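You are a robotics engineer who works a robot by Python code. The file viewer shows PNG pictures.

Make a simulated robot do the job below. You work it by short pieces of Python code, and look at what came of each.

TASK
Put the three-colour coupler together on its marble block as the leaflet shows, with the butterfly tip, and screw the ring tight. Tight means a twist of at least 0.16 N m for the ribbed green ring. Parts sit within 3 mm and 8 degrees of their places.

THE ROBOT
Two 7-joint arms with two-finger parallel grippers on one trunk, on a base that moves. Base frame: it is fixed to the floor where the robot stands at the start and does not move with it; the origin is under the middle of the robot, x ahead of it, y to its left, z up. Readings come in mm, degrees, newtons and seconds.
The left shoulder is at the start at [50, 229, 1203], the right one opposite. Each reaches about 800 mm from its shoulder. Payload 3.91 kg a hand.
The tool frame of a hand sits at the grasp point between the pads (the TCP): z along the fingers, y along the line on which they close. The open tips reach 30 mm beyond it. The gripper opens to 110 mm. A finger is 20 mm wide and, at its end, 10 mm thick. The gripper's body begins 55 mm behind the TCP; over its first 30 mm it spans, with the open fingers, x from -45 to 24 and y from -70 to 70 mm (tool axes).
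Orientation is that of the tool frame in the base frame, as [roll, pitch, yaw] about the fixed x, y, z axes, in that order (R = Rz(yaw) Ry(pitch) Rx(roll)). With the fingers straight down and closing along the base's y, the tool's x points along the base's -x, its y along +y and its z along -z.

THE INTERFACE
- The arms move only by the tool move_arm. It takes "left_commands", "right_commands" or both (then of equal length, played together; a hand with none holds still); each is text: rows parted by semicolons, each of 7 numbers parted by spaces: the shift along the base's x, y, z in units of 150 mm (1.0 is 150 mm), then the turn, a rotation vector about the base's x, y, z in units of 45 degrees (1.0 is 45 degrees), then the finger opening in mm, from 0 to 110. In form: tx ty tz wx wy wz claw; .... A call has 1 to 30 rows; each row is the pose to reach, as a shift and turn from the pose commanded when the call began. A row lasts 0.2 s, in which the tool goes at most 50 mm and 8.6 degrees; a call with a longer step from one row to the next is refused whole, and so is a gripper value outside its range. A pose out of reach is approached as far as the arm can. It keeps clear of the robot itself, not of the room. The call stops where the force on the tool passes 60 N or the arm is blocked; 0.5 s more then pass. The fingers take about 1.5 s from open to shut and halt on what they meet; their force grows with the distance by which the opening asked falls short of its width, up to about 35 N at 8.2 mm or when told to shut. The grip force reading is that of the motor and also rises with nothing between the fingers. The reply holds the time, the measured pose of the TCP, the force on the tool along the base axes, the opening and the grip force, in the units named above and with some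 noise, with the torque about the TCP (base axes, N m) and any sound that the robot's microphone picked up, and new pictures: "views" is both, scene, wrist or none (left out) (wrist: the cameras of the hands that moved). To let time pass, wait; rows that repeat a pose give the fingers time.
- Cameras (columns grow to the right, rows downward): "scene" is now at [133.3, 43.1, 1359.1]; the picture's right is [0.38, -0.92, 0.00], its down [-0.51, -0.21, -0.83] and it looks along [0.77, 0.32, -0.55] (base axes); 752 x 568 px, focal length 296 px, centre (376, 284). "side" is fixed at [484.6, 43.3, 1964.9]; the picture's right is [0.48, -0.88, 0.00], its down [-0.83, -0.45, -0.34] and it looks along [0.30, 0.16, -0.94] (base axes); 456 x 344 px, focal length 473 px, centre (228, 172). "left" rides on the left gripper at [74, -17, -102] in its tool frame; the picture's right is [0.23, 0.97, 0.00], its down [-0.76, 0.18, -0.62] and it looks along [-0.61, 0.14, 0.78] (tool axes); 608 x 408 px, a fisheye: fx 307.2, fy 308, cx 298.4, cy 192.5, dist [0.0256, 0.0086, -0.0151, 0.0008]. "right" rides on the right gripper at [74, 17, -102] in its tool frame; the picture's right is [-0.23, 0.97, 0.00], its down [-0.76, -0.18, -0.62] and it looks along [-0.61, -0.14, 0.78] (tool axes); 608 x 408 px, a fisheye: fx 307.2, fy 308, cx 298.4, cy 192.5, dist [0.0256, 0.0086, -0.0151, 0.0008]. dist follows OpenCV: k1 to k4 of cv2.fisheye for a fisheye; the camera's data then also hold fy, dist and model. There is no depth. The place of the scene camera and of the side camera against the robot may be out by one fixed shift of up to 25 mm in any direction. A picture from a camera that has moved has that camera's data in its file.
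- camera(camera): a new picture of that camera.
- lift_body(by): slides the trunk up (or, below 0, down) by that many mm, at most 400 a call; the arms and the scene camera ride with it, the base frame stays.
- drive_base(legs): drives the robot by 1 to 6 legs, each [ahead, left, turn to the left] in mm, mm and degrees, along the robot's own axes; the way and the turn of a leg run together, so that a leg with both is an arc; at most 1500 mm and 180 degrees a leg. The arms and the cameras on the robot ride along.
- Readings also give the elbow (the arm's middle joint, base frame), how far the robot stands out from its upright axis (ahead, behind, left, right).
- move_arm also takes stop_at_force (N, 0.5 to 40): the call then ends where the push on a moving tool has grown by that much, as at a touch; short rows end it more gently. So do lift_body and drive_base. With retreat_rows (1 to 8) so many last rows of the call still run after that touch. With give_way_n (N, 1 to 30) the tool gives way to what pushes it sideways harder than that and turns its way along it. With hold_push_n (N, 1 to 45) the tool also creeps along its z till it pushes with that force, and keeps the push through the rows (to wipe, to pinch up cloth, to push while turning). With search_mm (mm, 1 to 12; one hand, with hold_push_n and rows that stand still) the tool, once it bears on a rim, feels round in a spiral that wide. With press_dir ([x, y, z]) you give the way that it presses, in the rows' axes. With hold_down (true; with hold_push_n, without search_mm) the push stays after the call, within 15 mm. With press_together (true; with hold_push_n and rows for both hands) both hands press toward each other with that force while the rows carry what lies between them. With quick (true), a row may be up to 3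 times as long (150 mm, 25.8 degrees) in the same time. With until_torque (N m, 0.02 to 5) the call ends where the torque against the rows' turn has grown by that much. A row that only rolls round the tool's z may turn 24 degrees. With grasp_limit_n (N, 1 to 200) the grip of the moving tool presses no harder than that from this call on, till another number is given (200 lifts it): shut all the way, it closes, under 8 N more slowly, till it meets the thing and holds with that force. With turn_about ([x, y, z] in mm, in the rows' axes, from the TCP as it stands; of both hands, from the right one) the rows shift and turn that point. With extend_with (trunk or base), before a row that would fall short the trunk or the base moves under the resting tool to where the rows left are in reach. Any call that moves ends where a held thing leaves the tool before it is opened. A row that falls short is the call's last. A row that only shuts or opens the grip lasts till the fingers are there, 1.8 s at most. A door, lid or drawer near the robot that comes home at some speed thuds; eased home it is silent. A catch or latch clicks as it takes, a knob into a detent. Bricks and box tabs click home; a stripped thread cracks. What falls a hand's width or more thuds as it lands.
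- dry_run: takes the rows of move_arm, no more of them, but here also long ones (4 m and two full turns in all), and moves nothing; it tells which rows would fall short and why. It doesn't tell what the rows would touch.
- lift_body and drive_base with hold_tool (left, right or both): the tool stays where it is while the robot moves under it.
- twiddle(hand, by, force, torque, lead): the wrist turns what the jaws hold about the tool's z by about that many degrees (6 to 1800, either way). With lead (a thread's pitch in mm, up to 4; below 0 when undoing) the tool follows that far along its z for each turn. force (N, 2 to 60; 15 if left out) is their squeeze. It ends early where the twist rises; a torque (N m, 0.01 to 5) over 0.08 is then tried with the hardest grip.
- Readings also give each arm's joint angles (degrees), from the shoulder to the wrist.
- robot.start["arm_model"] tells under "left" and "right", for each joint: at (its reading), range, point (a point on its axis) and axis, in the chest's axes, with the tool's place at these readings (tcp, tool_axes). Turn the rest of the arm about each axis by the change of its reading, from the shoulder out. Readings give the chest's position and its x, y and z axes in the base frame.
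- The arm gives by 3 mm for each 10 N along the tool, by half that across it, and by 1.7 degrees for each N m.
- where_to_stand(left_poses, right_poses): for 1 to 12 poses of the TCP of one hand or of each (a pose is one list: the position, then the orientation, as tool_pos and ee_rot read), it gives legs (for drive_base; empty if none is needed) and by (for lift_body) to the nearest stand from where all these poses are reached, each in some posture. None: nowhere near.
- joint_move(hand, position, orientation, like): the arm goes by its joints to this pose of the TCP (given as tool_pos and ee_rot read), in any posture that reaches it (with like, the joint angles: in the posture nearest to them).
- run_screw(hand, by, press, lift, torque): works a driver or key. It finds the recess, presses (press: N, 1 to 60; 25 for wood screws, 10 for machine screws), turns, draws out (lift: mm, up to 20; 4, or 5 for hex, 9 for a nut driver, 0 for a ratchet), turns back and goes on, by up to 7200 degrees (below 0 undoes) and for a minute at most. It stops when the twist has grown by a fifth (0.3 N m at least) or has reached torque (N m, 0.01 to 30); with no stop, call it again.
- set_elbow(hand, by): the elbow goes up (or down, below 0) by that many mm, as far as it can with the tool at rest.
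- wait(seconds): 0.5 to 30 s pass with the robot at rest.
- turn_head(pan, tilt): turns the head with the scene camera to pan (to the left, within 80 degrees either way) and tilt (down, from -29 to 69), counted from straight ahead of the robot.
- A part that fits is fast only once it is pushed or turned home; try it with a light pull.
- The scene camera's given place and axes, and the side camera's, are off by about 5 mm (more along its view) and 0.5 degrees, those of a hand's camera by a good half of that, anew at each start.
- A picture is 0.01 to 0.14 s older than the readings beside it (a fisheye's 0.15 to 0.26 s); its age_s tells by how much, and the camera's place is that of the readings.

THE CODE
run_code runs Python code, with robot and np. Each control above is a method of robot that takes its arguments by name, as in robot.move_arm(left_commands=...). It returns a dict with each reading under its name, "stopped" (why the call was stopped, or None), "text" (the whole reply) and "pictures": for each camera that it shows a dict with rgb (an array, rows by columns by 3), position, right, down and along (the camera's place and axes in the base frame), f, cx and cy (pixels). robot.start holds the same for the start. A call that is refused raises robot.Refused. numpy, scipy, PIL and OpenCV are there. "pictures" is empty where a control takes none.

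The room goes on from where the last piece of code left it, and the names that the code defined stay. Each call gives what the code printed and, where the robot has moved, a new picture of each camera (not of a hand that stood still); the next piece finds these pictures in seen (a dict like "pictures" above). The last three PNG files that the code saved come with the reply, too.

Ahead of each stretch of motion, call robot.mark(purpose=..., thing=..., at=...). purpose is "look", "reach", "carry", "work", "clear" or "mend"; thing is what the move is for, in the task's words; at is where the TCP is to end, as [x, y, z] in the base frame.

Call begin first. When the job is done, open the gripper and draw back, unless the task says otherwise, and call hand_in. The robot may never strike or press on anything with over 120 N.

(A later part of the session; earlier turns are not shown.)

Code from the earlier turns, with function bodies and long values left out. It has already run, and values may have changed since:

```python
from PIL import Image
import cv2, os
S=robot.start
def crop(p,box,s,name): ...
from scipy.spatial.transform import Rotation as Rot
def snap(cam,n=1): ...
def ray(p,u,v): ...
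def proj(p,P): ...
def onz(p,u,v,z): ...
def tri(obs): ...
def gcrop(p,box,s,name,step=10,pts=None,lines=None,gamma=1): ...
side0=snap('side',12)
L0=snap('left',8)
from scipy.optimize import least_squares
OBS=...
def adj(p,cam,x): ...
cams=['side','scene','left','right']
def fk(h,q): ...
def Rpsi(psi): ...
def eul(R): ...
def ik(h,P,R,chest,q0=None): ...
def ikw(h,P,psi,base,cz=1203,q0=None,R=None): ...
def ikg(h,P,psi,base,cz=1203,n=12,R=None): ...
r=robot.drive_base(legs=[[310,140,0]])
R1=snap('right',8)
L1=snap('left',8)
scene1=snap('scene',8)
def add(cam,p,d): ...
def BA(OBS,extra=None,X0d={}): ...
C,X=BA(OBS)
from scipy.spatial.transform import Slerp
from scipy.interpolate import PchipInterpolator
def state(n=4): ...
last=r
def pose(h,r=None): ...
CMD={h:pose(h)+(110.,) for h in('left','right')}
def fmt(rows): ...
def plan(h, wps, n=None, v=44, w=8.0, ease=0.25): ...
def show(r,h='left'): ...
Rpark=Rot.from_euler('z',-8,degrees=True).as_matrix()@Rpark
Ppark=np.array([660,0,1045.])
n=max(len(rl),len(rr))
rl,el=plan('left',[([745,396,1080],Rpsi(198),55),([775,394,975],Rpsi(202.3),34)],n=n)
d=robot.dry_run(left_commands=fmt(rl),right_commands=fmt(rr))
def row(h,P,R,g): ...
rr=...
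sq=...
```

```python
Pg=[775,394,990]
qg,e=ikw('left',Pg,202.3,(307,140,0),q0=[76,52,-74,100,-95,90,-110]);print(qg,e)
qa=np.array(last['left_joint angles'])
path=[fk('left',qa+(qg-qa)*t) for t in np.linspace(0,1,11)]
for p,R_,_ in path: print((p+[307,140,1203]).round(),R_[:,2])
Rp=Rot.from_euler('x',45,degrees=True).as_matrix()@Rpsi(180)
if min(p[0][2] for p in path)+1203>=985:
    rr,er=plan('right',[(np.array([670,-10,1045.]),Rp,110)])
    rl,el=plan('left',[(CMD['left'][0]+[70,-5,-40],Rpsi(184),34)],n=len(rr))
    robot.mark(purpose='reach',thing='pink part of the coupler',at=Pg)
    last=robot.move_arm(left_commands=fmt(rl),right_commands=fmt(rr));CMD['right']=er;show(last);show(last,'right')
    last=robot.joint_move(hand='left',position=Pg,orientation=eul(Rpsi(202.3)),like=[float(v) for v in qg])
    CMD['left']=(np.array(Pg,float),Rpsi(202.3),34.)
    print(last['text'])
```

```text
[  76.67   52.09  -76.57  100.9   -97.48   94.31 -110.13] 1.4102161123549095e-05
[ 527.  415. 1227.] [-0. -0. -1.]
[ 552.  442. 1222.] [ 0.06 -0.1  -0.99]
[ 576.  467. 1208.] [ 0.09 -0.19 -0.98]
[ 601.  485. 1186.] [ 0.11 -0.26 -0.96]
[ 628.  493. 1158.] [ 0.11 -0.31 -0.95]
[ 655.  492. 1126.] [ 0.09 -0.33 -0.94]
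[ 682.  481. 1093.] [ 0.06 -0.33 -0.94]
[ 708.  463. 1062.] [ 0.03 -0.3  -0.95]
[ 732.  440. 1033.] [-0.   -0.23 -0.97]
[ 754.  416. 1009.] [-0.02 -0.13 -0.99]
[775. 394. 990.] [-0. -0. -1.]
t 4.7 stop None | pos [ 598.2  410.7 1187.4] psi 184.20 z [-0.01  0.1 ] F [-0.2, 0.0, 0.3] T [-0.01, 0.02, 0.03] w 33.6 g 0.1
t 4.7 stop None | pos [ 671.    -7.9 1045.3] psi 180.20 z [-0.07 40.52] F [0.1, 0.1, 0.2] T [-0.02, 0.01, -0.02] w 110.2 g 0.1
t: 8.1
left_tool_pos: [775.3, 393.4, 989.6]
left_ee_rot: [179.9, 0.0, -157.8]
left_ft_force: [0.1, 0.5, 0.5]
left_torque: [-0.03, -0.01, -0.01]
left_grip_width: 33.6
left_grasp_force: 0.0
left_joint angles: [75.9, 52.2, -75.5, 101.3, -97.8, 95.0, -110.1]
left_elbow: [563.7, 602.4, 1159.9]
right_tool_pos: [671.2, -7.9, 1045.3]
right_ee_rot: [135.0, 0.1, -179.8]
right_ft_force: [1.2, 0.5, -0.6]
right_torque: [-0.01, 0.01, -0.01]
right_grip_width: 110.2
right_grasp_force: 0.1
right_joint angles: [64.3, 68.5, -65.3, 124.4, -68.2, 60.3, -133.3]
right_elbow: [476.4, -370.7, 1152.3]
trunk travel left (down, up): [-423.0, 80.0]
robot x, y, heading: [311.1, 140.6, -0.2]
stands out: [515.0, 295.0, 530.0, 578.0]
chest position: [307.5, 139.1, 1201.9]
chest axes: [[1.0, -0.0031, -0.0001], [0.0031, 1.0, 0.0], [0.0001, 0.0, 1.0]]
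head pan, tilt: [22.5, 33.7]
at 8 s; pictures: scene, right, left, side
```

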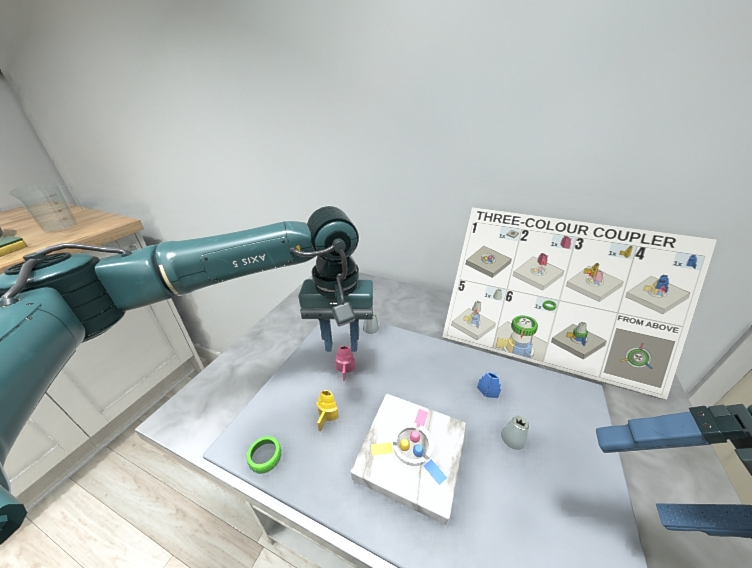

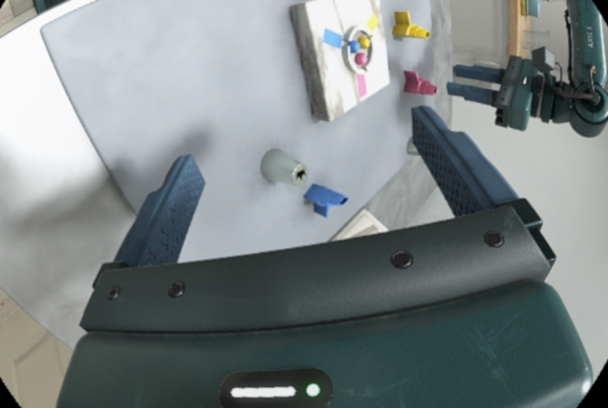

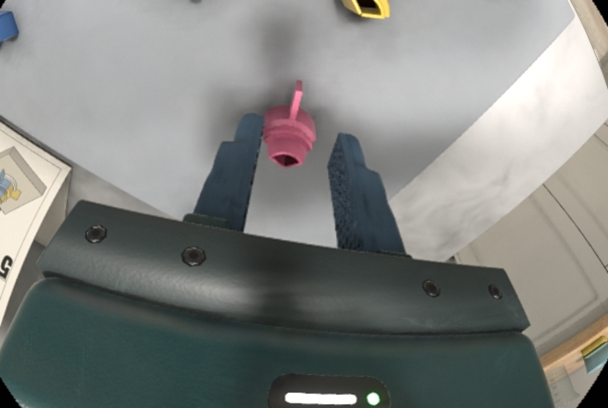

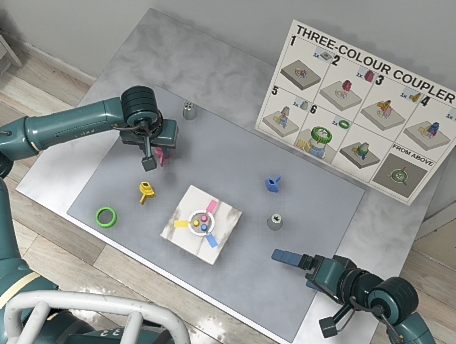

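```python
R2=snap('right',10);L2=snap('left',10);scene2=snap('scene',10); r2=last
gcrop(L2,(230,70,370,180),8,'a.png')
gcrop(R2,(285,0,505,230),5.5,'b.png')
src=np.float32([[471.5,208],[715.5,239],[668,398],[442,337]]);dst=np.float32([[0,0],[1400,0],[1400,1000],[0,1000]])
Image.fromarray(cv2.warpPerspective(scene2['rgb'],cv2.getPerspectiveTransform(src,dst),(1400,1000),flags=cv2.INTER_CUBIC)).save('c.png')
print([robot.camera(camera='left')['pictures']['left']['position'] for i in range(4)])
P,R=pose('left');print(R.T@(L2['position']-P), R.T@L2['right'],R.T@L2['down'],R.T@L2['along'])
```

```text
[array([ 712.2,  349.4, 1092.5]), array([ 712.2,  349.4, 1092.5]), array([ 712.2,  349.4, 1092.5]), array([ 712.2,  349.4, 1092.5])]
[  75.05  -16.72 -102.93] [0.22 0.97 0.  ] [-0.76  0.18 -0.62] [-0.61  0.14  0.78]
at 8 s; pictures: a.png, b.png, c.png
```

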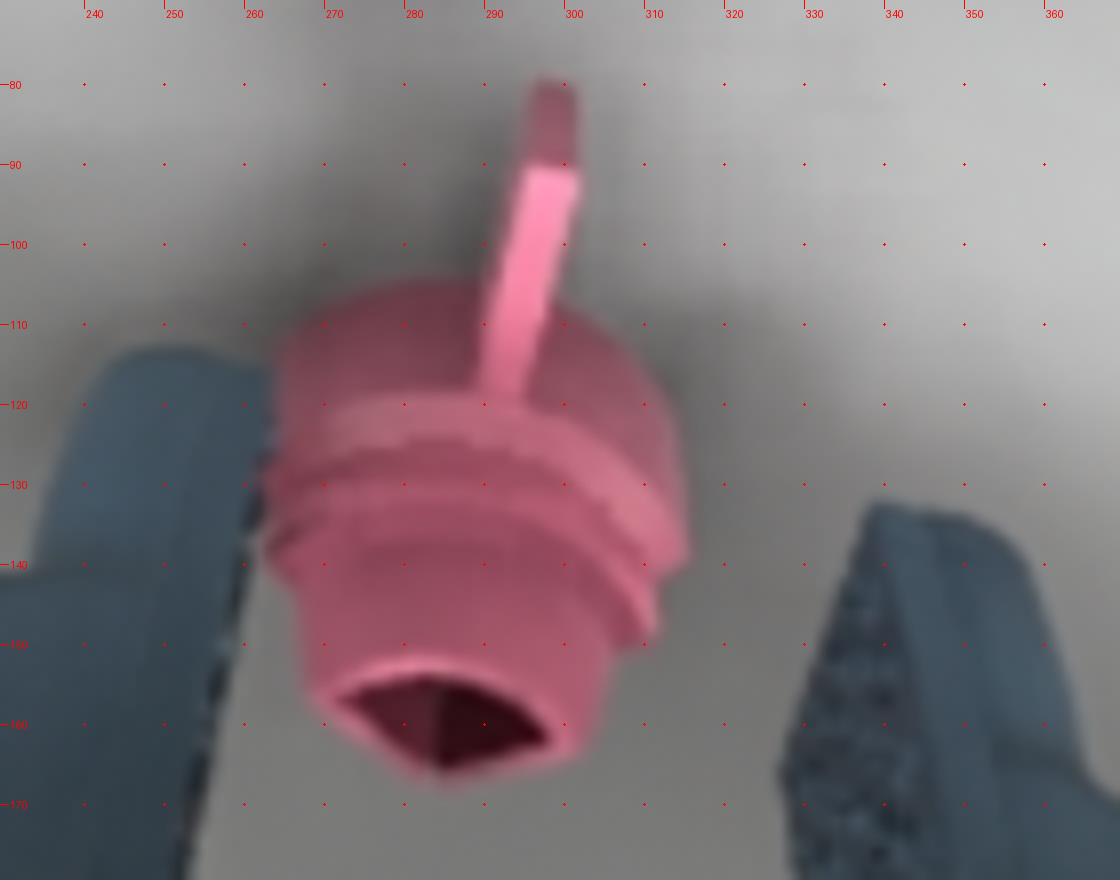

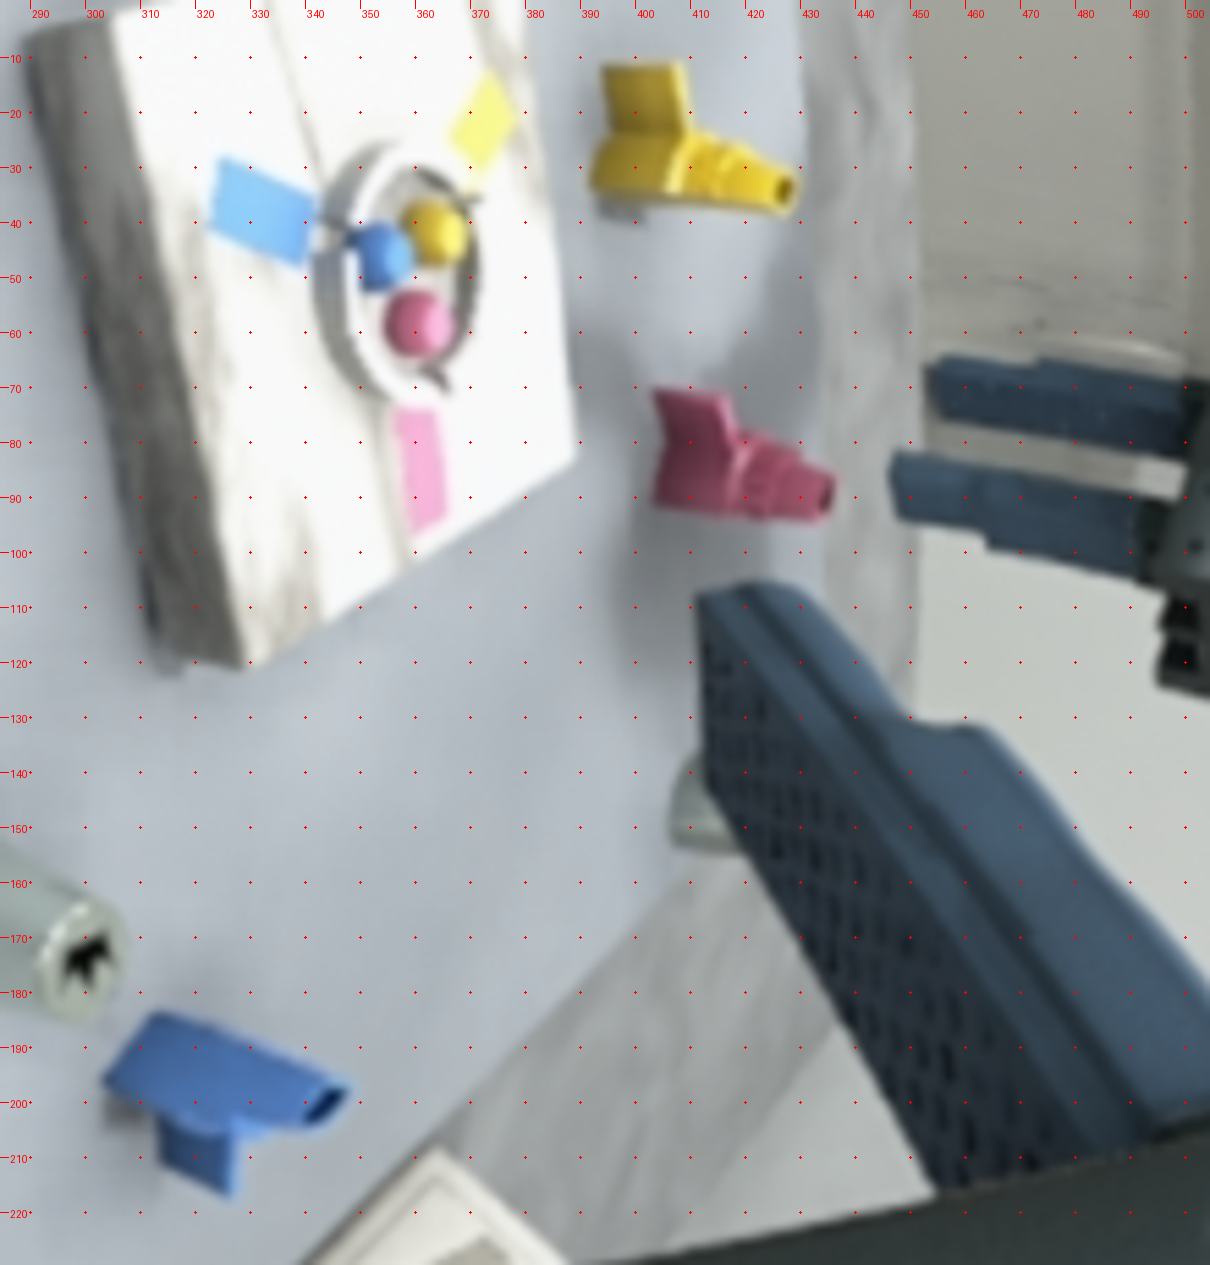

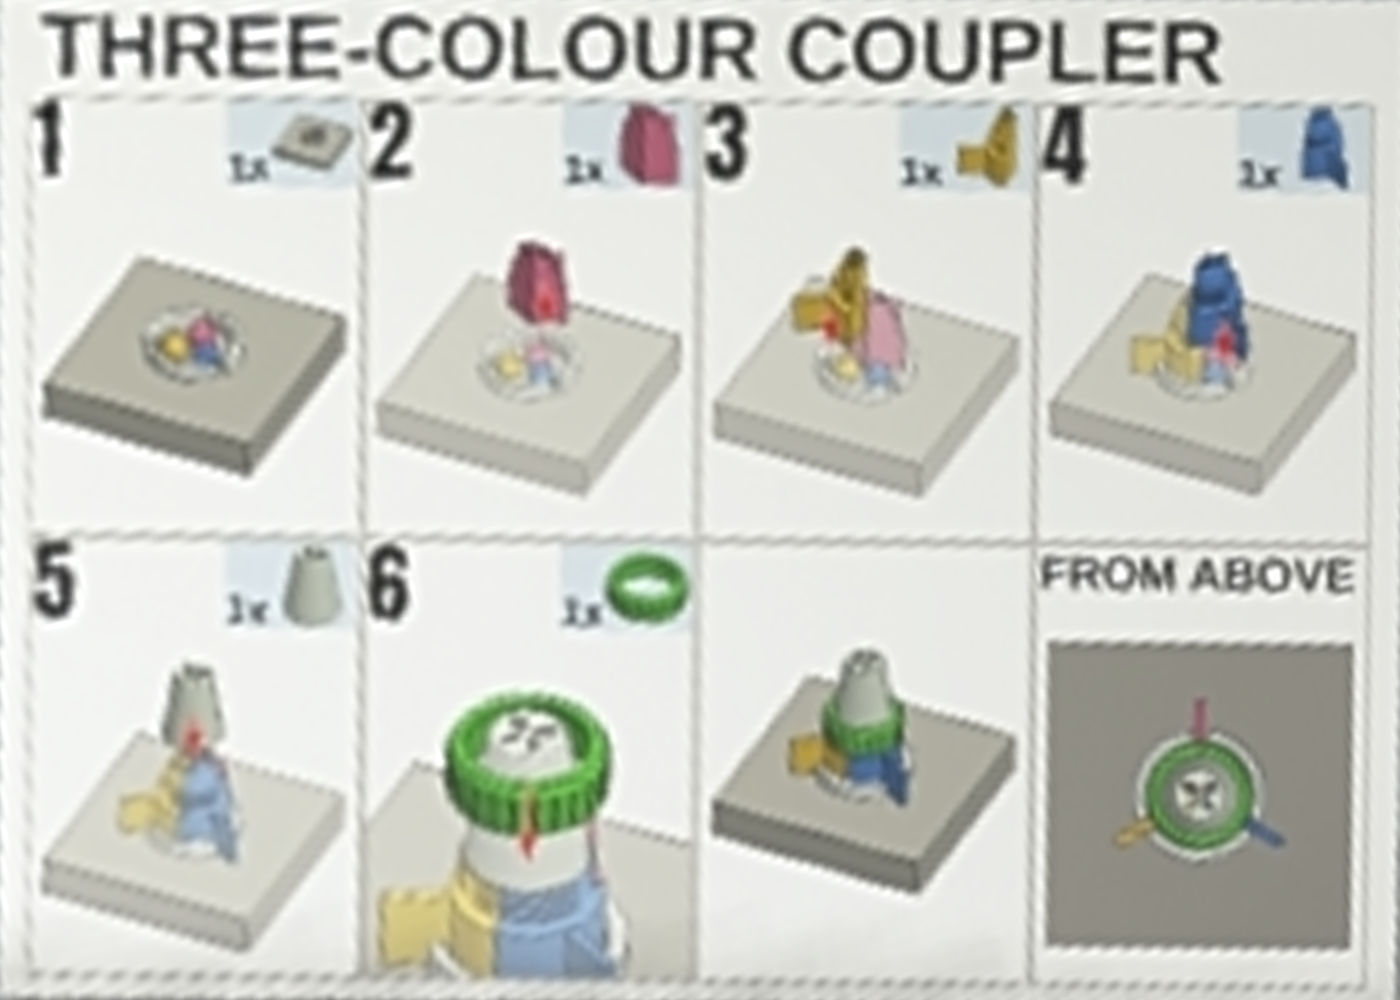

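```python
def camA(p): return np.stack([p['right'],p['down'],p['along']],1)
LOG=[(S,L0),(r,L1),(r2,L2)]
def mount():
    ts=[];Rs=[]
    for rr_,p in LOG:
        P,R=pose('left',rr_);ts.append(R.T@(p['position']-P));Rs.append(R.T@camA(p))
    return np.mean(ts,0),Rot.from_matrix(np.array(Rs)).mean().as_matrix()
mt,mR=mount();print(mt,np.array2string(mR,precision=4))
def tcp(p):
    R=Rot.from_matrix(camA(p)@mR.T).as_matrix();return p['position']-R@mt,R
add('left',L2,{'pinkfinbot':(299,79.5),'pinkfintop':(298.7,90.7),'pinktop':(284.6,159.5)})
add('right',R2,{'blkFR':(329.3,121.5),'blkFL':(389.3,82.8),'yelfinbot':(393.6,11),'yelfintop':(408.2,10.7),'yeltop':(427,34),'pinkfinbot':(403.4,70.2),'pinkfintop':(416.7,71),'pinktop':(434.6,89.5),'bluetop':(343.6,200.3),'bluefintop':(327.2,217.3),'blueapex':(313,183),'bluemark':(323.4,34.3),'pinkmark':(362.7,95),'yelmark':(376,16.3),'star':(300,173.8),'pinkpeg':(364.3,59),'yelpeg':(366.5,42.3),'bluepeg':(357,46.3)})
def lev(X):
    z=[X[k][2] for k in('blkFL','blkFR','blkNL','blkNR','bluemark','pinkmark','yelmark')]
    z2=[X[k][2] for k in('matNL','matNR','blueapex','pinkfinbot','yelfinbot')]
    z3=[X[k][2] for k in('pinktop','yeltop','bluetop')];z4=[X[k+'fintop'][2] for k in('pink','yel','blue')]
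    return np.concatenate([(np.array(a)-np.mean(a))/.5 for a in(z,z2[:3],z2[3:],z3,z4)])
C,X=BA(OBS,lev);print(C)
for k,v in X.items(): print(k,v)
P,R=tcp(L2)
for nm,cc in(('nom',np.zeros(6)),('ba',C['left'])):
    p=adj(L2,'left',cc)
    print(nm,proj(p,[P+R@np.array(v) for v in([10,16.8,30],[-10,16.8,30],[10,-16.8,30],[10,54.85,30],[-10,54.85,30],[10,-54.85,30],[-10,-54.85,30])]).T)
print('fin in tool',R.T@(X['pinkfintop']-P),R.T@(X['pinktop']-P))
gcrop(L2,(170,90,430,270),5,'a.png',gamma=.6)
gcrop(L1,(60,80,520,280),3,'b.png',gamma=.6)
```

```text
[  74.59  -17.57 -102.35] [[ 0.2272 -0.7617 -0.6068]
 [ 0.9739  0.1779  0.1413]
 [ 0.0003 -0.623   0.7822]]
side [-0.    0.02  0.02 -0.   -0.    0.01] rms 0.19 []
scene [ 0.19 -0.08  0.05  0.    0.01 -0.01] rms 0.25 []
right [-0.33 -0.07 -0.32  0.03 -0.01 -0.01] rms 0.51 [('pinktop', array([-1.2,  0.8]))]
left [-0.16  0.03  0.04 -0.   -0.04  0.  ] rms 0.12 []
right [ 0.29  0.53  0.91 -0.04 -0.03  0.05] rms 0.17 []
left [ 0.08  0.25  0.21 -0.03  0.02 -0.02] rms 0.26 []
scene [-0.17  0.08 -0.09 -0.   -0.    0.01] rms 0.36 [('blueapex', array([-1.3, -0.4]))]
left [ 0.21 -0.24 -0.1   0.02  0.01 -0.01] rms 0.18 []
right [ 0.   -0.45 -0.32  0.03  0.04 -0.03] rms 0.34 [('blueapex', array([-1.4,  0.3]))]
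{'side': array([ 6.3 , 11.14, -9.11, -0.04, -0.01,  0.32]), 'scene': array([  7.29,  10.13, -11.8 ,   0.02,   0.09,   0.01]), 'left': array([ 2.23,  0.54,  3.91, -0.17, -0.06, -0.42]), 'right': array([-0.43, -0.47, -0.97,  0.15,  0.01,  0.11])}
bftip [927.28 403.28 918.17]
blkFL [757.5  301.08 899.75]
blkFR [755.   162.76 899.57]
blkNL [619.41 302.15 899.66]
blkNR [616.68 163.84 899.75]
blueapex [838.38 135.14 872.05]
bluefintop [880.26 126.12 898.83]
bluemark [656.14 179.88 900.34]
bluepeg [681.47 222.46 909.92]
bluetop [843.74 134.16 926.63]
matNL [562.97 530.6  871.47]
matNR [555.7  -62.65 871.54]
pinkfinbot [769.55 392.27 875.01]
pinkfintop [769.22 392.22 899.36]
pinkmark [749.29 231.37 900.18]
pinkpeg [699.46 232.12 910.55]
pinktop [803.22 405.84 926.88]
ringtop [597.46 437.93 891.4 ]
star [774.66  86.81 918.2 ]
yelfinbot [665.18 382.35 874.96]
yelfintop [664.74 382.51 899.24]
yelmark [657.26 286.92 900.38]
yelpeg [681.89 243.55 909.44]
yeltop [701.63 385.75 926.82]
nom [[337.01 325.76 269.08 405.83 391.21 191.43 189.72]
 [136.7  169.64 122.43 153.23 183.19 108.54 144.1 ]]
ba [[334.12 322.59 264.36 404.96 389.84 185.26 183.69]
 [133.39 167.24 118.29 151.   181.72 103.84 140.28]]
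fin in tool [ 5.81  0.49 90.86] [-30.83   0.38  63.37]
at 8 s; pictures: a.png, b.png
```

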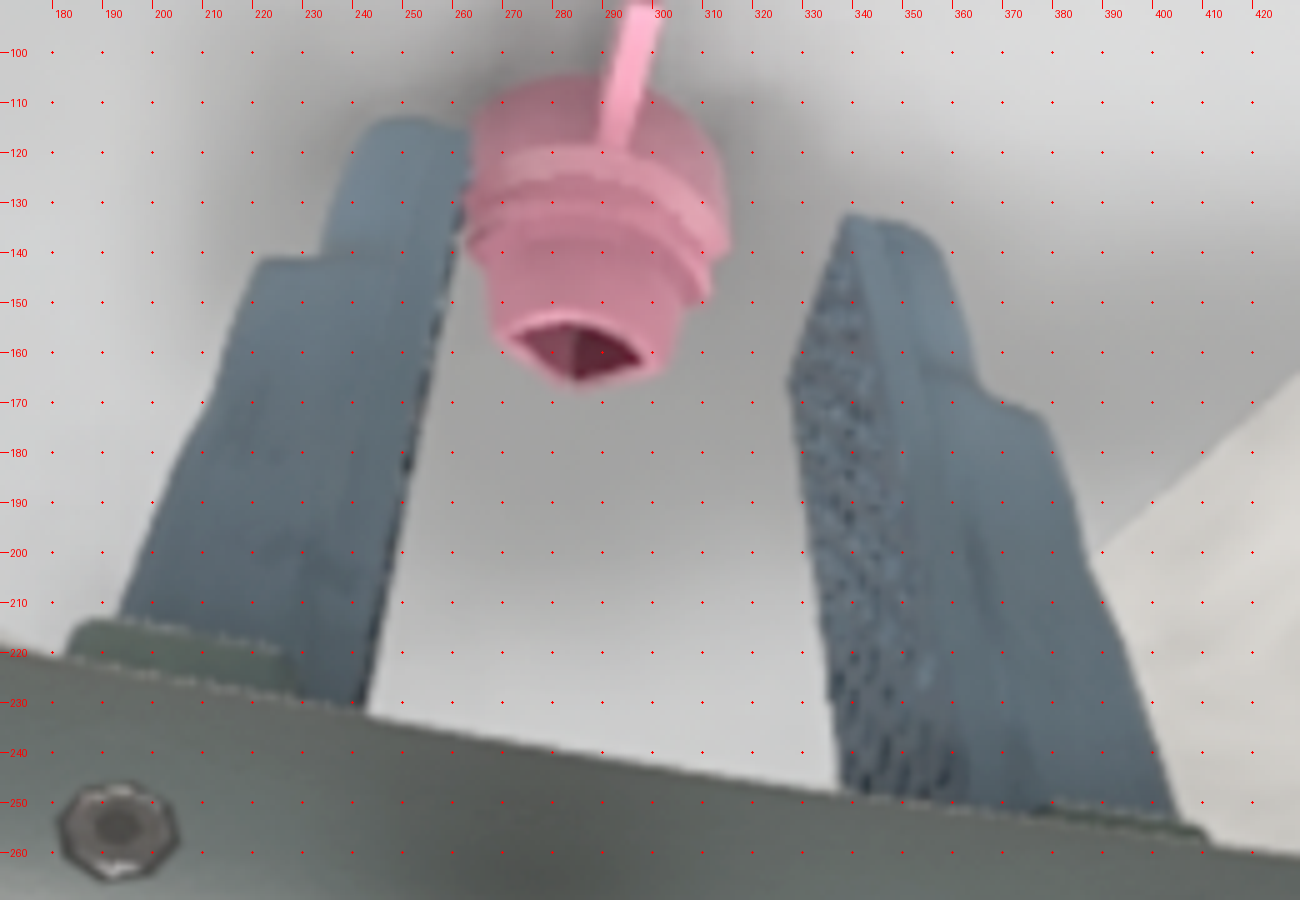

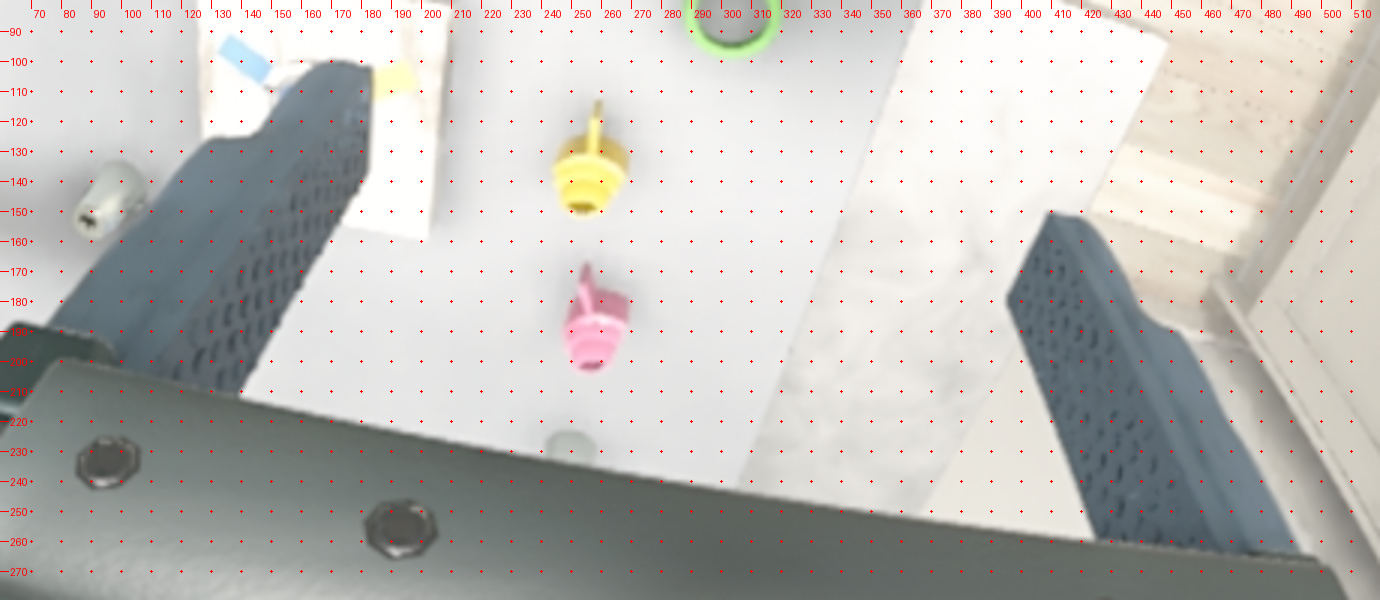

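```python
FING=[(1,1,109.7,(409,150.3)),(-1,1,109.7,(395,179.5)),(1,-1,109.7,(184,102)),(-1,-1,109.7,(182.7,137)),(1,1,33.6,(338.3,132)),(-1,1,33.6,(326.8,165)),(1,-1,33.6,(264.3,116))]
def toolcam(c):
    p=dict(L2);p['position']=mt;p['right'],p['down'],p['along']=mR.T
    return adj(p,'left',c)
def fres(c,e):
    pts=[[a*(10+e[0]),b*(w/2+e[1]),30+e[2]] for a,b,w,_ in FING]
    return (proj(toolcam(c),pts)-[f[3] for f in FING])
def BA(OBS,extra=None):
    cnt={}
    for o in OBS: cnt[o[0]]=cnt.get(o[0],0)+1
    OBS=[o for o in OBS if cnt[o[0]]>1]
    names=sorted({o[0] for o in OBS}); pics=[]
    for o in OBS:
        if not any(o[2] is p[1] for p in pics): pics.append((o[1],o[2]))
    X0=np.array([tri([(o[2],*o[3]) for o in OBS if o[0]==n])[0] for n in names])
    G=[([names.index(o[0]) for o in OBS if o[2] is p],np.array([o[3] for o in OBS if o[2] is p])) for c,p in pics]
    n0=30+6*len(pics)
    def un(x):
        C={c:x[3+6*i:9+6*i].copy() for i,c in enumerate(cams)}
        for c in('side','scene'): C[c][:3]+=x[:3]
        return C,x[30:n0].reshape(-1,6),x[n0:].reshape(-1,3)
    def f(x):
        C,D,X=un(x); r=[x[:3]/12,x[27:30]/[.4,.6,.7],fres(C['left'],x[27:30]).ravel()/.8]
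        for i,c in enumerate(cams):
            s=1 if i<2 else .55
            r+=[x[3+6*i:6+6*i]/(np.array([4,4,7])*s),x[6+6*i:9+6*i]/(.4*s)]
        r.append((D/[.4,.4,.4,.06,.06,.06]).ravel())
        for (c,p),(ix,uv),d in zip(pics,G,D): r.append(((proj(adj(p,c,C[c]+d),X[ix])-uv)/.4).ravel())
        if extra: r.append(extra(dict(zip(names,X))))
        return np.concatenate(r)
    s=least_squares(f,np.r_[np.zeros(n0),X0.ravel()],loss='soft_l1',f_scale=2,x_scale='jac')
    C,D,X=un(s.x)
    for (c,p),(ix,uv),d in zip(pics,G,D):
        e=proj(adj(p,c,C[c]+d),X[ix])-uv
        print(c,d,'rms',np.sqrt((e**2).mean()).round(2),[(names[i],ee.round(1)) for i,ee in zip(ix,e) if abs(ee).max()>1])
    print('finger',s.x[27:30],fres(C['left'],s.x[27:30]).T)
    return C,dict(zip(names,X))
C,X=BA(OBS,lev);print(C)
for k,v in X.items(): print(k,v)
P,R=tcp(L2);p=adj(L2,'left',C['left'])
print(P,'fin in tool',R.T@(X['pinkfintop']-P),R.T@(X['pinktop']-P))
zf=X['pinkfintop'][2];ztop=X['pinktop'][2]
for uv,z in[((295.2,90),zf),((302.3,91.3),zf),((289,118.5),zf),((294.8,120),zf),((315.8,139),zf-1),((285,168),ztop),((267.5,156.5),ztop),((302.5,163.5),ztop),((285,151.3),ztop)]:
    print(uv,R.T@(onz(p,*uv,z)-P))
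```

```text
side [-0.    0.01 -0.   -0.    0.    0.01] rms 0.21 []
scene [ 0.13 -0.02  0.04  0.01  0.   -0.01] rms 0.26 []
right [-0.15 -0.06 -0.2   0.03  0.   -0.01] rms 0.49 [('pinktop', array([-1.2,  0.7]))]
left [-0.08  0.02  0.02 -0.   -0.02  0.  ] rms 0.14 []
right [ 0.22  0.44  0.53 -0.06 -0.02  0.05] rms 0.19 []
left [ 0.11  0.2   0.09 -0.03  0.03 -0.02] rms 0.27 []
scene [-0.12  0.02 -0.05 -0.01  0.    0.01] rms 0.35 [('blueapex', array([-1.2, -0.4]))]
left [ 0.08 -0.24 -0.11  0.02  0.   -0.01] rms 0.21 []
right [-0.06 -0.33 -0.25  0.04  0.02 -0.03] rms 0.31 [('blueapex', array([-1. ,  0.3]))]
finger [-0.45  0.75 -0.03] [[ 0.29 -0.51  0.16 -0.03 -0.15 -0.06  0.09]
 [-0.25  0.24 -0.35  0.12  0.17  0.    0.17]]
{'side': array([ 8.1 , 12.18, -9.78, -0.06,  0.04,  0.38]), 'scene': array([  9.23,  10.46, -12.8 ,   0.05,   0.12,   0.04]), 'left': array([ 1.03,  1.03,  6.1 , -0.27, -0.02, -0.36]), 'right': array([-0.07,  0.43,  0.83,  0.14,  0.02,  0.18])}
bftip [928.95 403.04 918.16]
blkFL [759.37 301.14 899.41]
blkFR [756.71 162.89 899.2 ]
blkNL [621.47 302.31 899.27]
blkNR [618.63 164.17 899.32]
blueapex [839.72 135.23 872.5 ]
bluefintop [881.92 126.34 898.42]
bluemark [658.09 180.18 899.92]
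bluepeg [683.39 222.63 909.59]
bluetop [845.37 134.26 926.31]
matNL [565.19 530.35 871.58]
matNR [557.21 -62.15 871.69]
pinkfinbot [771.56 392.36 874.72]
pinkfintop [771.18 392.25 899.08]
pinkmark [751.1  231.49 899.84]
pinkpeg [701.36 232.2  910.24]
pinktop [804.99 405.74 926.64]
ringtop [599.57 437.84 891.27]
star [776.33  87.02 917.86]
yelfinbot [667.26 382.33 874.68]
yelfintop [666.83 382.44 898.97]
yelmark [659.27 287.07 900.03]
yelpeg [683.82 243.69 909.13]
yeltop [703.55 385.74 926.6 ]
[774.77 393.83 990.22] fin in tool [ 3.98 -0.22 91.15] [-32.44  -0.38  63.6 ]
(295.2, 90) [ 3.37 -2.55 91.14]
(302.3, 91.3) [ 3.56  2.09 91.15]
(289, 118.5) [-17.47  -1.98  91.16]
(294.8, 120) [-17.66   2.07  91.16]
(315.8, 139) [-29.04  19.87  92.19]
(285, 168) [-39.01   1.01  63.61]
(267.5, 156.5) [-33.05 -11.41  63.59]
(302.5, 163.5) [-33.08  11.03  63.62]
(285, 151.3) [-26.87  -1.57  63.6 ]
at 8 s; pictures: none, as the robot has not moved
```

```python
def mv(wps,h='left',n=None,v=44,w=8.0,ease=.25,extra=None,**kw):
    global last
    rows,e=plan(h,wps,n=n,v=v,w=w,ease=ease)
    rows=list(rows)
    if extra:
        for g in extra: rows.append(np.r_[rows[-1][:6],g])
        e=(e[0],e[1],extra[-1])
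    last=robot.move_arm(**{h+'_commands':fmt(rows)},**kw)
    if last['stopped'] or any(k in kw for k in('give_way_n','hold_push_n')):
        CMD[h]=pose(h)+(e[2],)
    else: CMD[h]=e
    show(last,h); return last
def look(n=8):
    p=snap('left',n); LOG.append((last,p)); P,R=tcp(p)
    print('tcp',P,'psi %.2f'%(np.degrees(np.arctan2(R[1,0],R[0,0]))%360),'tilt',R[:2,2]*57.3); return p
Pg=P+R@[-5,-.3,0];Pg[2]=914
robot.mark(purpose='reach',thing='pink part of the coupler',at=Pg.tolist())
mv([(Pg+[0,0,30],Rpsi(202.2),22),(Pg,Rpsi(202.2),18)],v=22)
L3=look()
gcrop(L3,(200,80,380,250),6,'a.png')
```

```text
t 9.4 stop None | pos [776.8 394.4 912.9] psi 202.20 z [-0.08  0.19] F [0.0, 0.6, 0.0] T [0.0, 0.0, -0.03] w 19.8 g 0.1
tcp [778.82 394.88 913.9 ] psi 202.20 tilt [0.05 0.24]
at 9 s; pictures: scene, left, side, a.png
```

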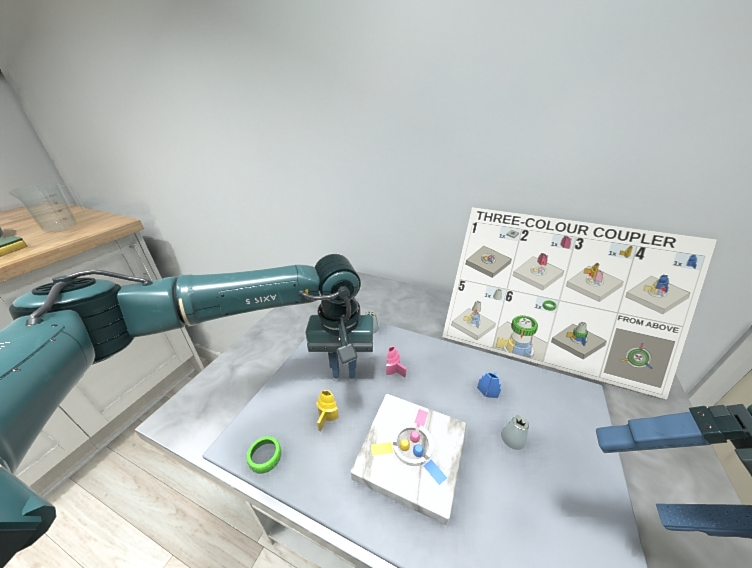

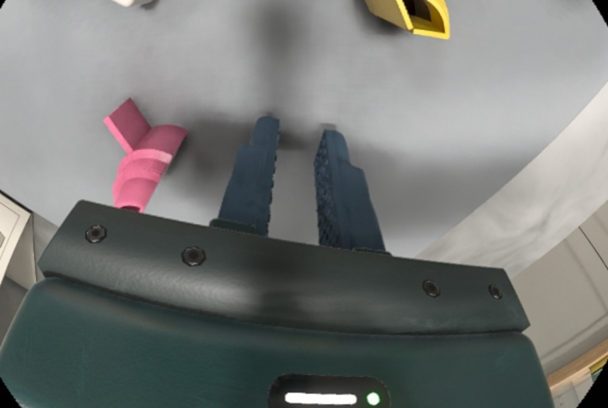

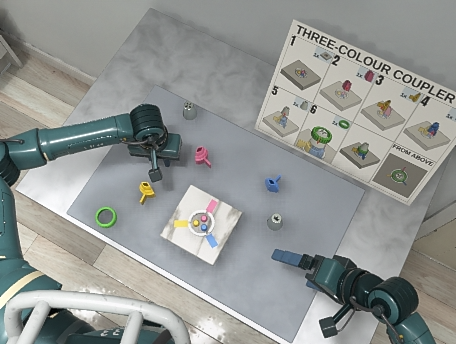

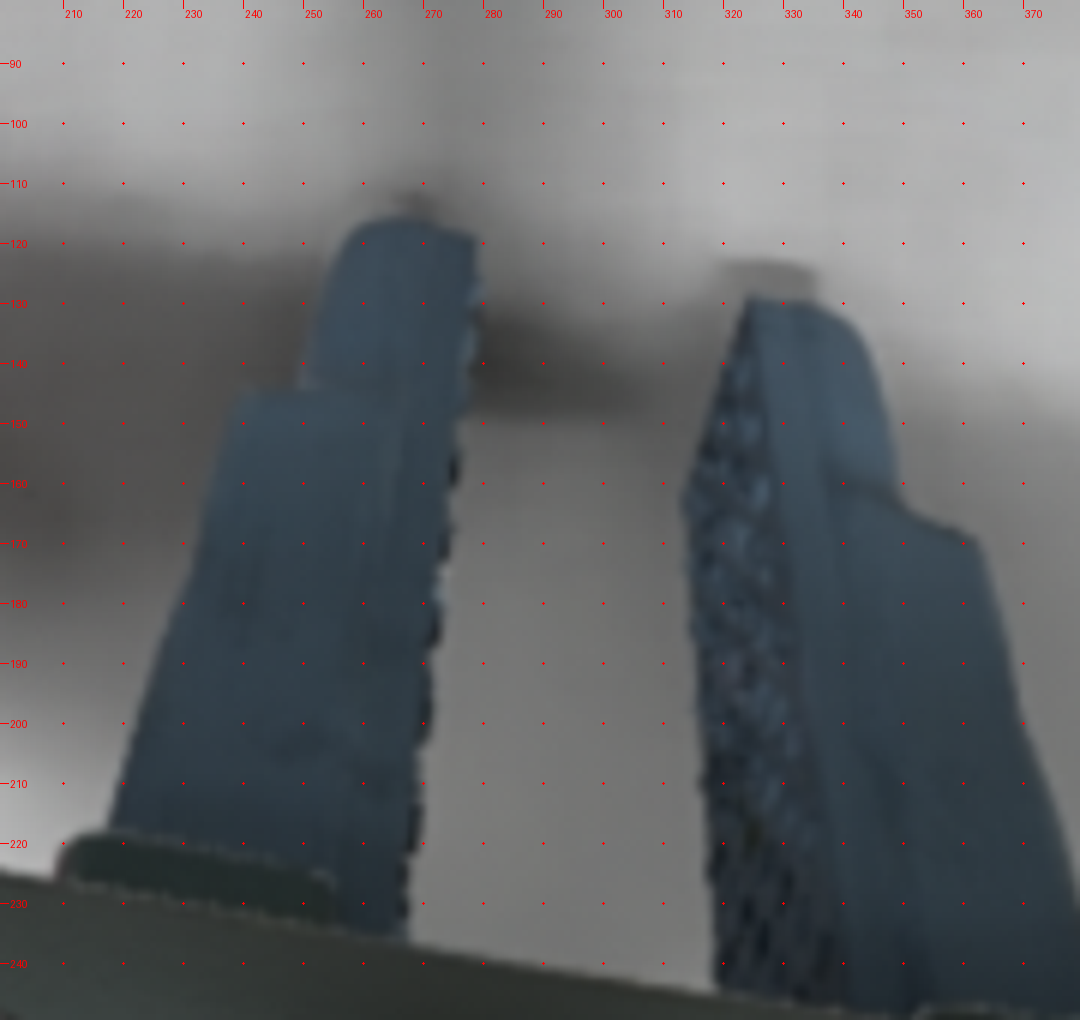

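```python
print(last['text'])
R3=snap('right',8);scene3=snap('scene',8);side3=snap('side',8)
gcrop(L3,(80,80,220,220),7,'a.png')
gcrop(R3,(285,0,505,230),5,'b.png')
a=gcrop(scene3,(360,330,430,400),9,None);b=gcrop(side3,(170,125,240,195),9,None)
im=Image.new('RGB',(1260,630));im.paste(a,(0,0));im.paste(b,(630,0));im.save('c.png')
print(R3['position'],R2['position'],scene3['position'],scene2['position'],scene1['position'])
```

```text
t: 9.4
left_tool_pos: [776.8, 394.4, 912.9]
left_ee_rot: [179.8, 0.0, -157.8]
left_ft_force: [0.0, 0.6, 0.0]
left_torque: [0.0, 0.0, -0.03]
left_grip_width: 19.8
left_grasp_force: 0.1
left_joint angles: [68.5, 50.9, -78.9, 97.7, -104.1, 86.3, -111.7]
left_elbow: [557.0, 596.3, 1129.8]
right_tool_pos: [671.1, -7.9, 1045.3]
right_ee_rot: [135.0, 0.1, -179.8]
right_ft_force: [0.1, -0.2, -0.3]
right_torque: [-0.01, 0.02, 0.0]
right_grip_width: 110.2
right_grasp_force: 0.1
right_joint angles: [64.2, 68.5, -65.3, 124.4, -68.2, 60.3, -133.3]
right_elbow: [476.4, -370.7, 1152.3]
left joints allow a turn about the tool's z of: [60.0, -300.0]
trunk travel left (down, up): [-423.0, 80.0]
robot x, y, heading: [311.2, 140.6, -0.2]
stands out: [517.0, 295.0, 524.0, 578.0]
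chest position: [307.4, 139.2, 1201.9]
chest axes: [[1.0, -0.0031, 0.0], [0.0031, 1.0, 0.0], [0.0, 0.0, 1.0]]
head pan, tilt: [22.5, 33.7]
[ 598.6  -69.8 1129.7] [ 598.7  -69.7 1129.7] [ 441.4  183.2 1358.5] [ 441.6  183.2 1358.5] [ 440.   182.5 1359.3]
at 9 s; pictures: a.png, b.png, c.png
```

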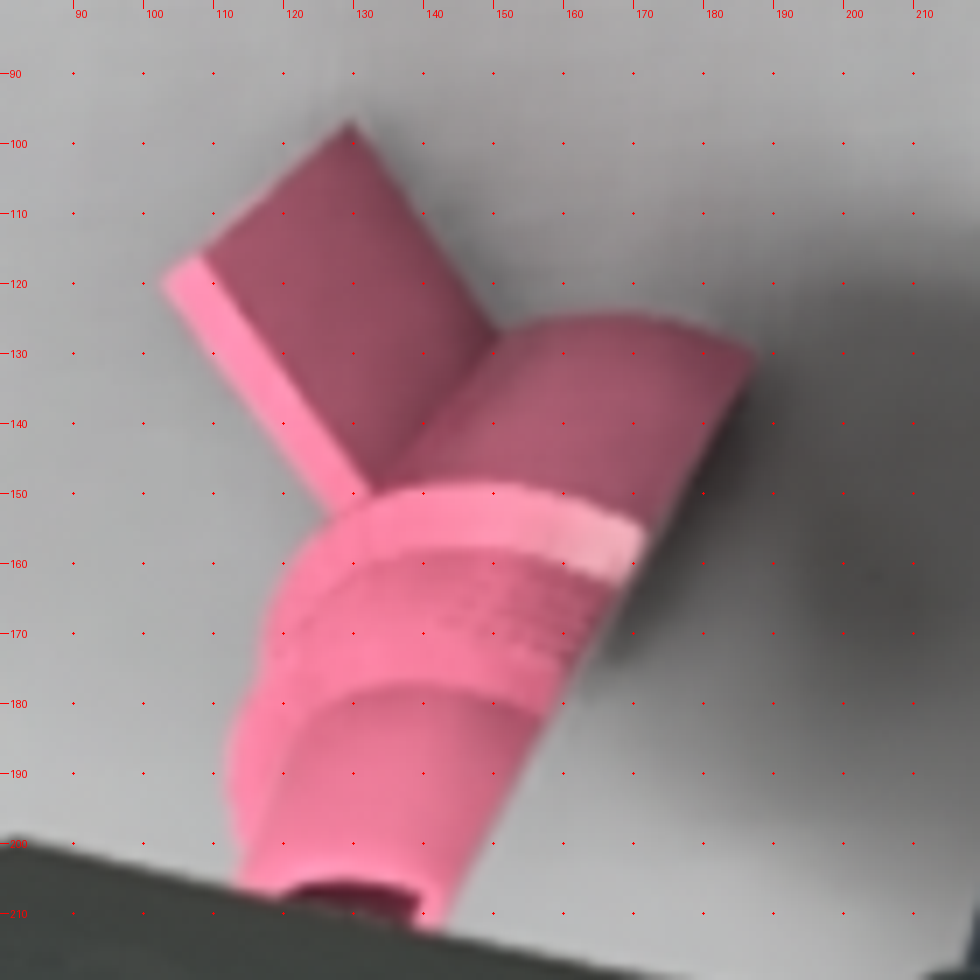

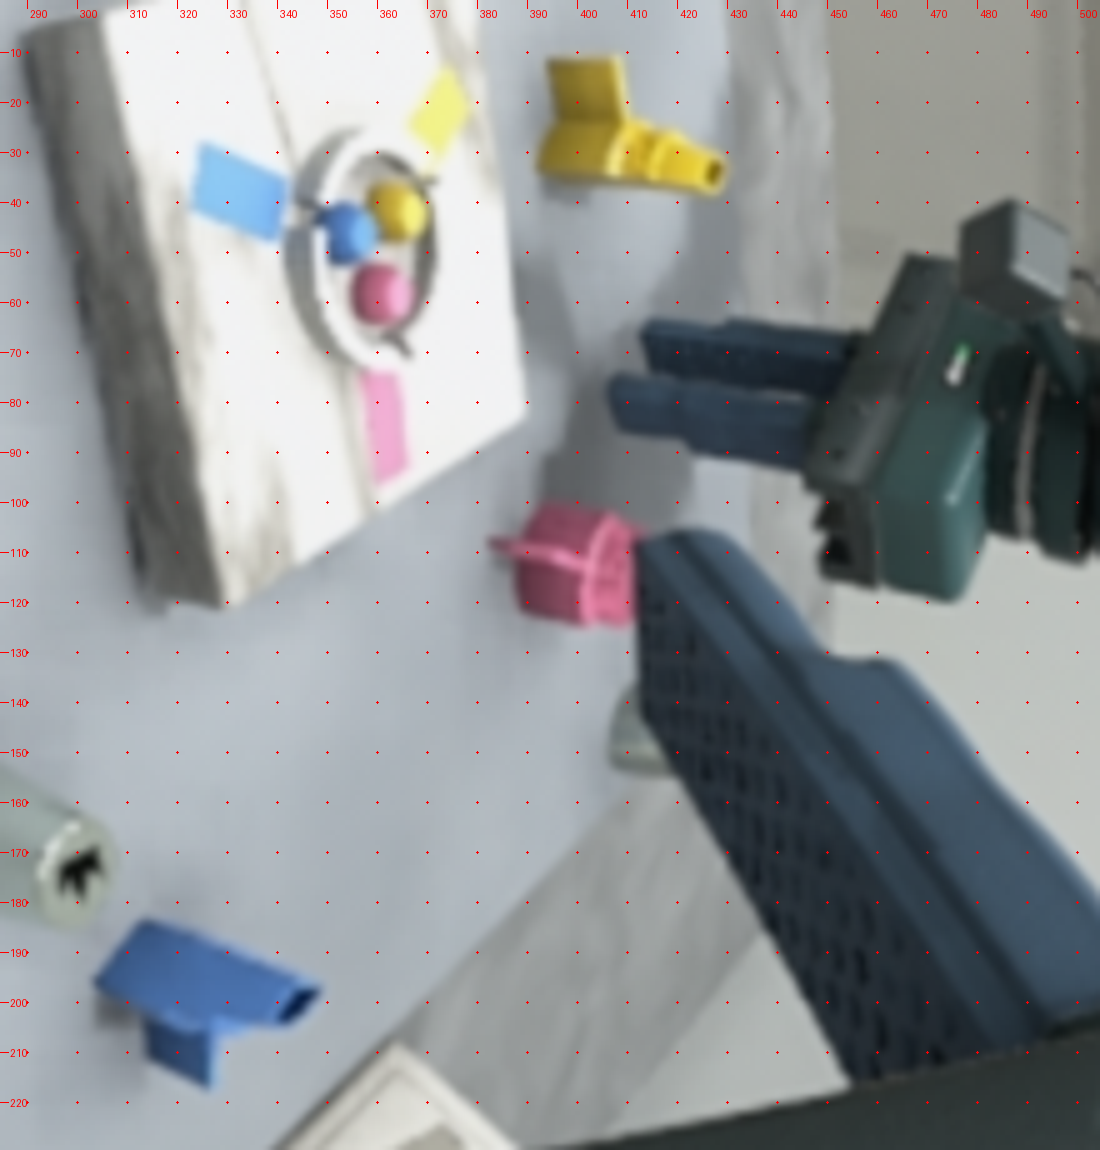

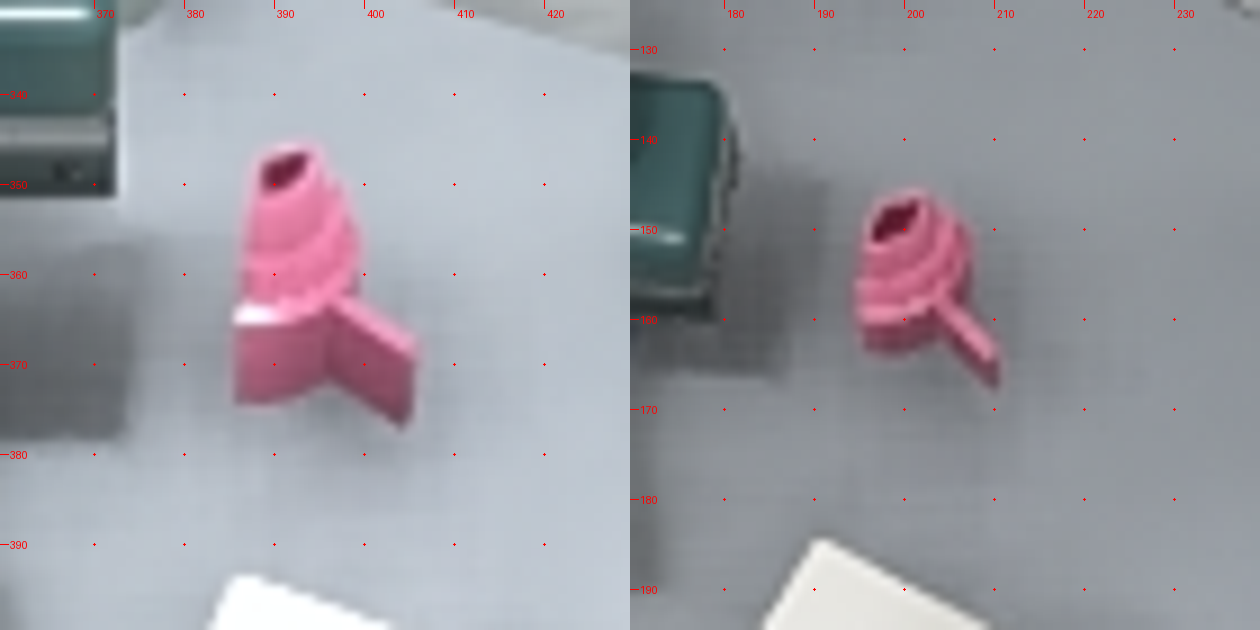

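```python
LOG.pop()
FING+=[(1,1,19.8,(324.3,129)),(-1,1,19.8,(313,162.3)),(1,-1,19.8,(279,119))]
add('left',L3,{'p2fintop':(105.3,117.8),'p2finbot':(129.7,96.6),'p2finroot':(129.8,152),'p2corner':(187.7,130),'p2rootbot':(150.7,127.7)})
add('scene',scene3,{'p2fintop':(405.5,368.2),'p2finbot':(404.2,377.5),'p2finroot':(396.7,363),'p2corner':(385.8,374.3),'p2top':(391,348.7),'p2rootbot':(395.7,371.8),'blkFL':(385.5,393.2)})
add('side',side0,{'p2fintop':(209.7,164.3),'p2finbot':(209.8,167.8),'p2finroot':(203.7,157.7),'p2top':(199,149)})
add('right',R2,{'p2fintop':(395.7,110.3),'p2finbot':(382.2,107)})
C,X=BA(OBS,lev);print(C)
for k,v in X.items():
    if k.startswith(('p2','blk','mat')): print(k,v)
p=adj(L3,'left',C['left'])
zf=X['p2fintop'][2];zb=X['p2finbot'][2]
for a,b,z in[((108.3,115.7),(133,150.3),zf),((102.3,119.8),(127,153.7),zf),((129.7,96.6),(150.7,127.7),zb)]:
    A=onz(p,*a,z);B=onz(p,*b,z);d=A-B;print(A,B,np.degrees(np.arctan2(d[1],d[0]))%360,np.linalg.norm(d))
d=X['p2fintop']-X['p2top'];print(np.degrees(np.arctan2(d[1],d[0]))%360,np.hypot(*d[:2]))
print(tcp(snap('left'))[0],CMD['left'][0])
```

```text
side [-0.01  0.01  0.    0.   -0.    0.01] rms 1.67 [('p2fintop', array([-7.9,  0.4])), ('p2finbot', array([-7.4,  0.4])), ('p2finroot', array([-0.2, -1.6]))]
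scene [ 0.18 -0.22  0.08  0.01  0.06 -0.01] rms 0.27 []
right [-0.09 -0.12 -0.24  0.04  0.02 -0.01] rms 0.55 [('matNL', array([ 1. , -0.6])), ('pinktop', array([-1.3,  0.8]))]
left [-0.09 -0.11  0.04  0.03 -0.03 -0.  ] rms 0.18 []
right [ 0.49  0.55  0.49 -0.08  0.01  0.05] rms 0.21 []
left [ 0.29  0.23  0.27 -0.04  0.07 -0.01] rms 0.28 []
scene [ 0.   -0.16  0.01  0.01  0.05 -0.01] rms 0.35 [('bluefintop', array([ 1., -0.])), ('blueapex', array([-1.1, -0.5]))]
left [ 0.97  0.17  0.07 -0.02  0.05  0.  ] rms 0.27 []
right [-0.32 -0.38 -0.18  0.04 -0.03 -0.02] rms 1.38 [('blueapex', array([-1. ,  0.2])), ('p2fintop', array([-0.2,  5.6])), ('p2finbot', array([-0.4,  6.4]))]
left [-12.97  -0.33  -0.84   0.02  -0.07  -0.  ] rms 0.11 []
scene [-0.16  0.42 -0.1  -0.02 -0.18  0.03] rms 2.67 [('p2fintop', array([-7.3,  0.2])), ('p2finbot', array([-6.5, -0.6])), ('blkFL', array([ 1.7, -0.4]))]
finger [-0.36  0.97 -0.48] [[-0.23 -1.01  0.43  0.16 -0.01  0.03 -0.11  0.03  0.68 -0.12]
 [-0.45  0.09 -0.27  0.32  0.18  0.05  0.14 -0.04  0.02  0.12]]
{'side': array([ 6.66, 12.46, -9.19,  0.03, -0.01,  0.26]), 'scene': array([  8.76,  12.15, -12.43,   0.  ,   0.04,   0.04]), 'left': array([ 0.45,  1.63,  4.68, -0.21,  0.2 , -0.28]), 'right': array([ 0.98, -0.24,  0.36,  0.09, -0.  ,  0.14])}
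blkFL [759.31 303.08 898.56]
blkFR [756.92 164.34 898.46]
blkNL [621.17 303.92 898.67]
blkNR [618.42 165.58 898.67]
matNL [564.64 532.58 870.95]
matNR [557.33 -61.07 870.95]
p2corner [836.36 334.46 845.24]
p2finbot [812.85 301.16 880.29]
p2finroot [840.   313.05 885.57]
p2fintop [812.44 301.13 905.1 ]
p2rootbot [839.04 314.08 858.7 ]
p2top [838.38 324.2  922.75]
[803.39 313.69 905.1 ] [813.66 329.96 905.1 ] 237.7387827295907 19.24338355805236
[806.95 311.48 905.1 ] [817.18 327.82 905.1 ] 237.94463283543337 19.277765259619237
[805.74 312.65 880.29] [816.06 329.28 880.29] 238.1859485001462 19.569496558270746
221.64834764761463 34.71277003725106
[778.82 394.88 913.9 ] [779.51 395.43 914.  ]
at 9 s; pictures: none, as the robot has not moved
```

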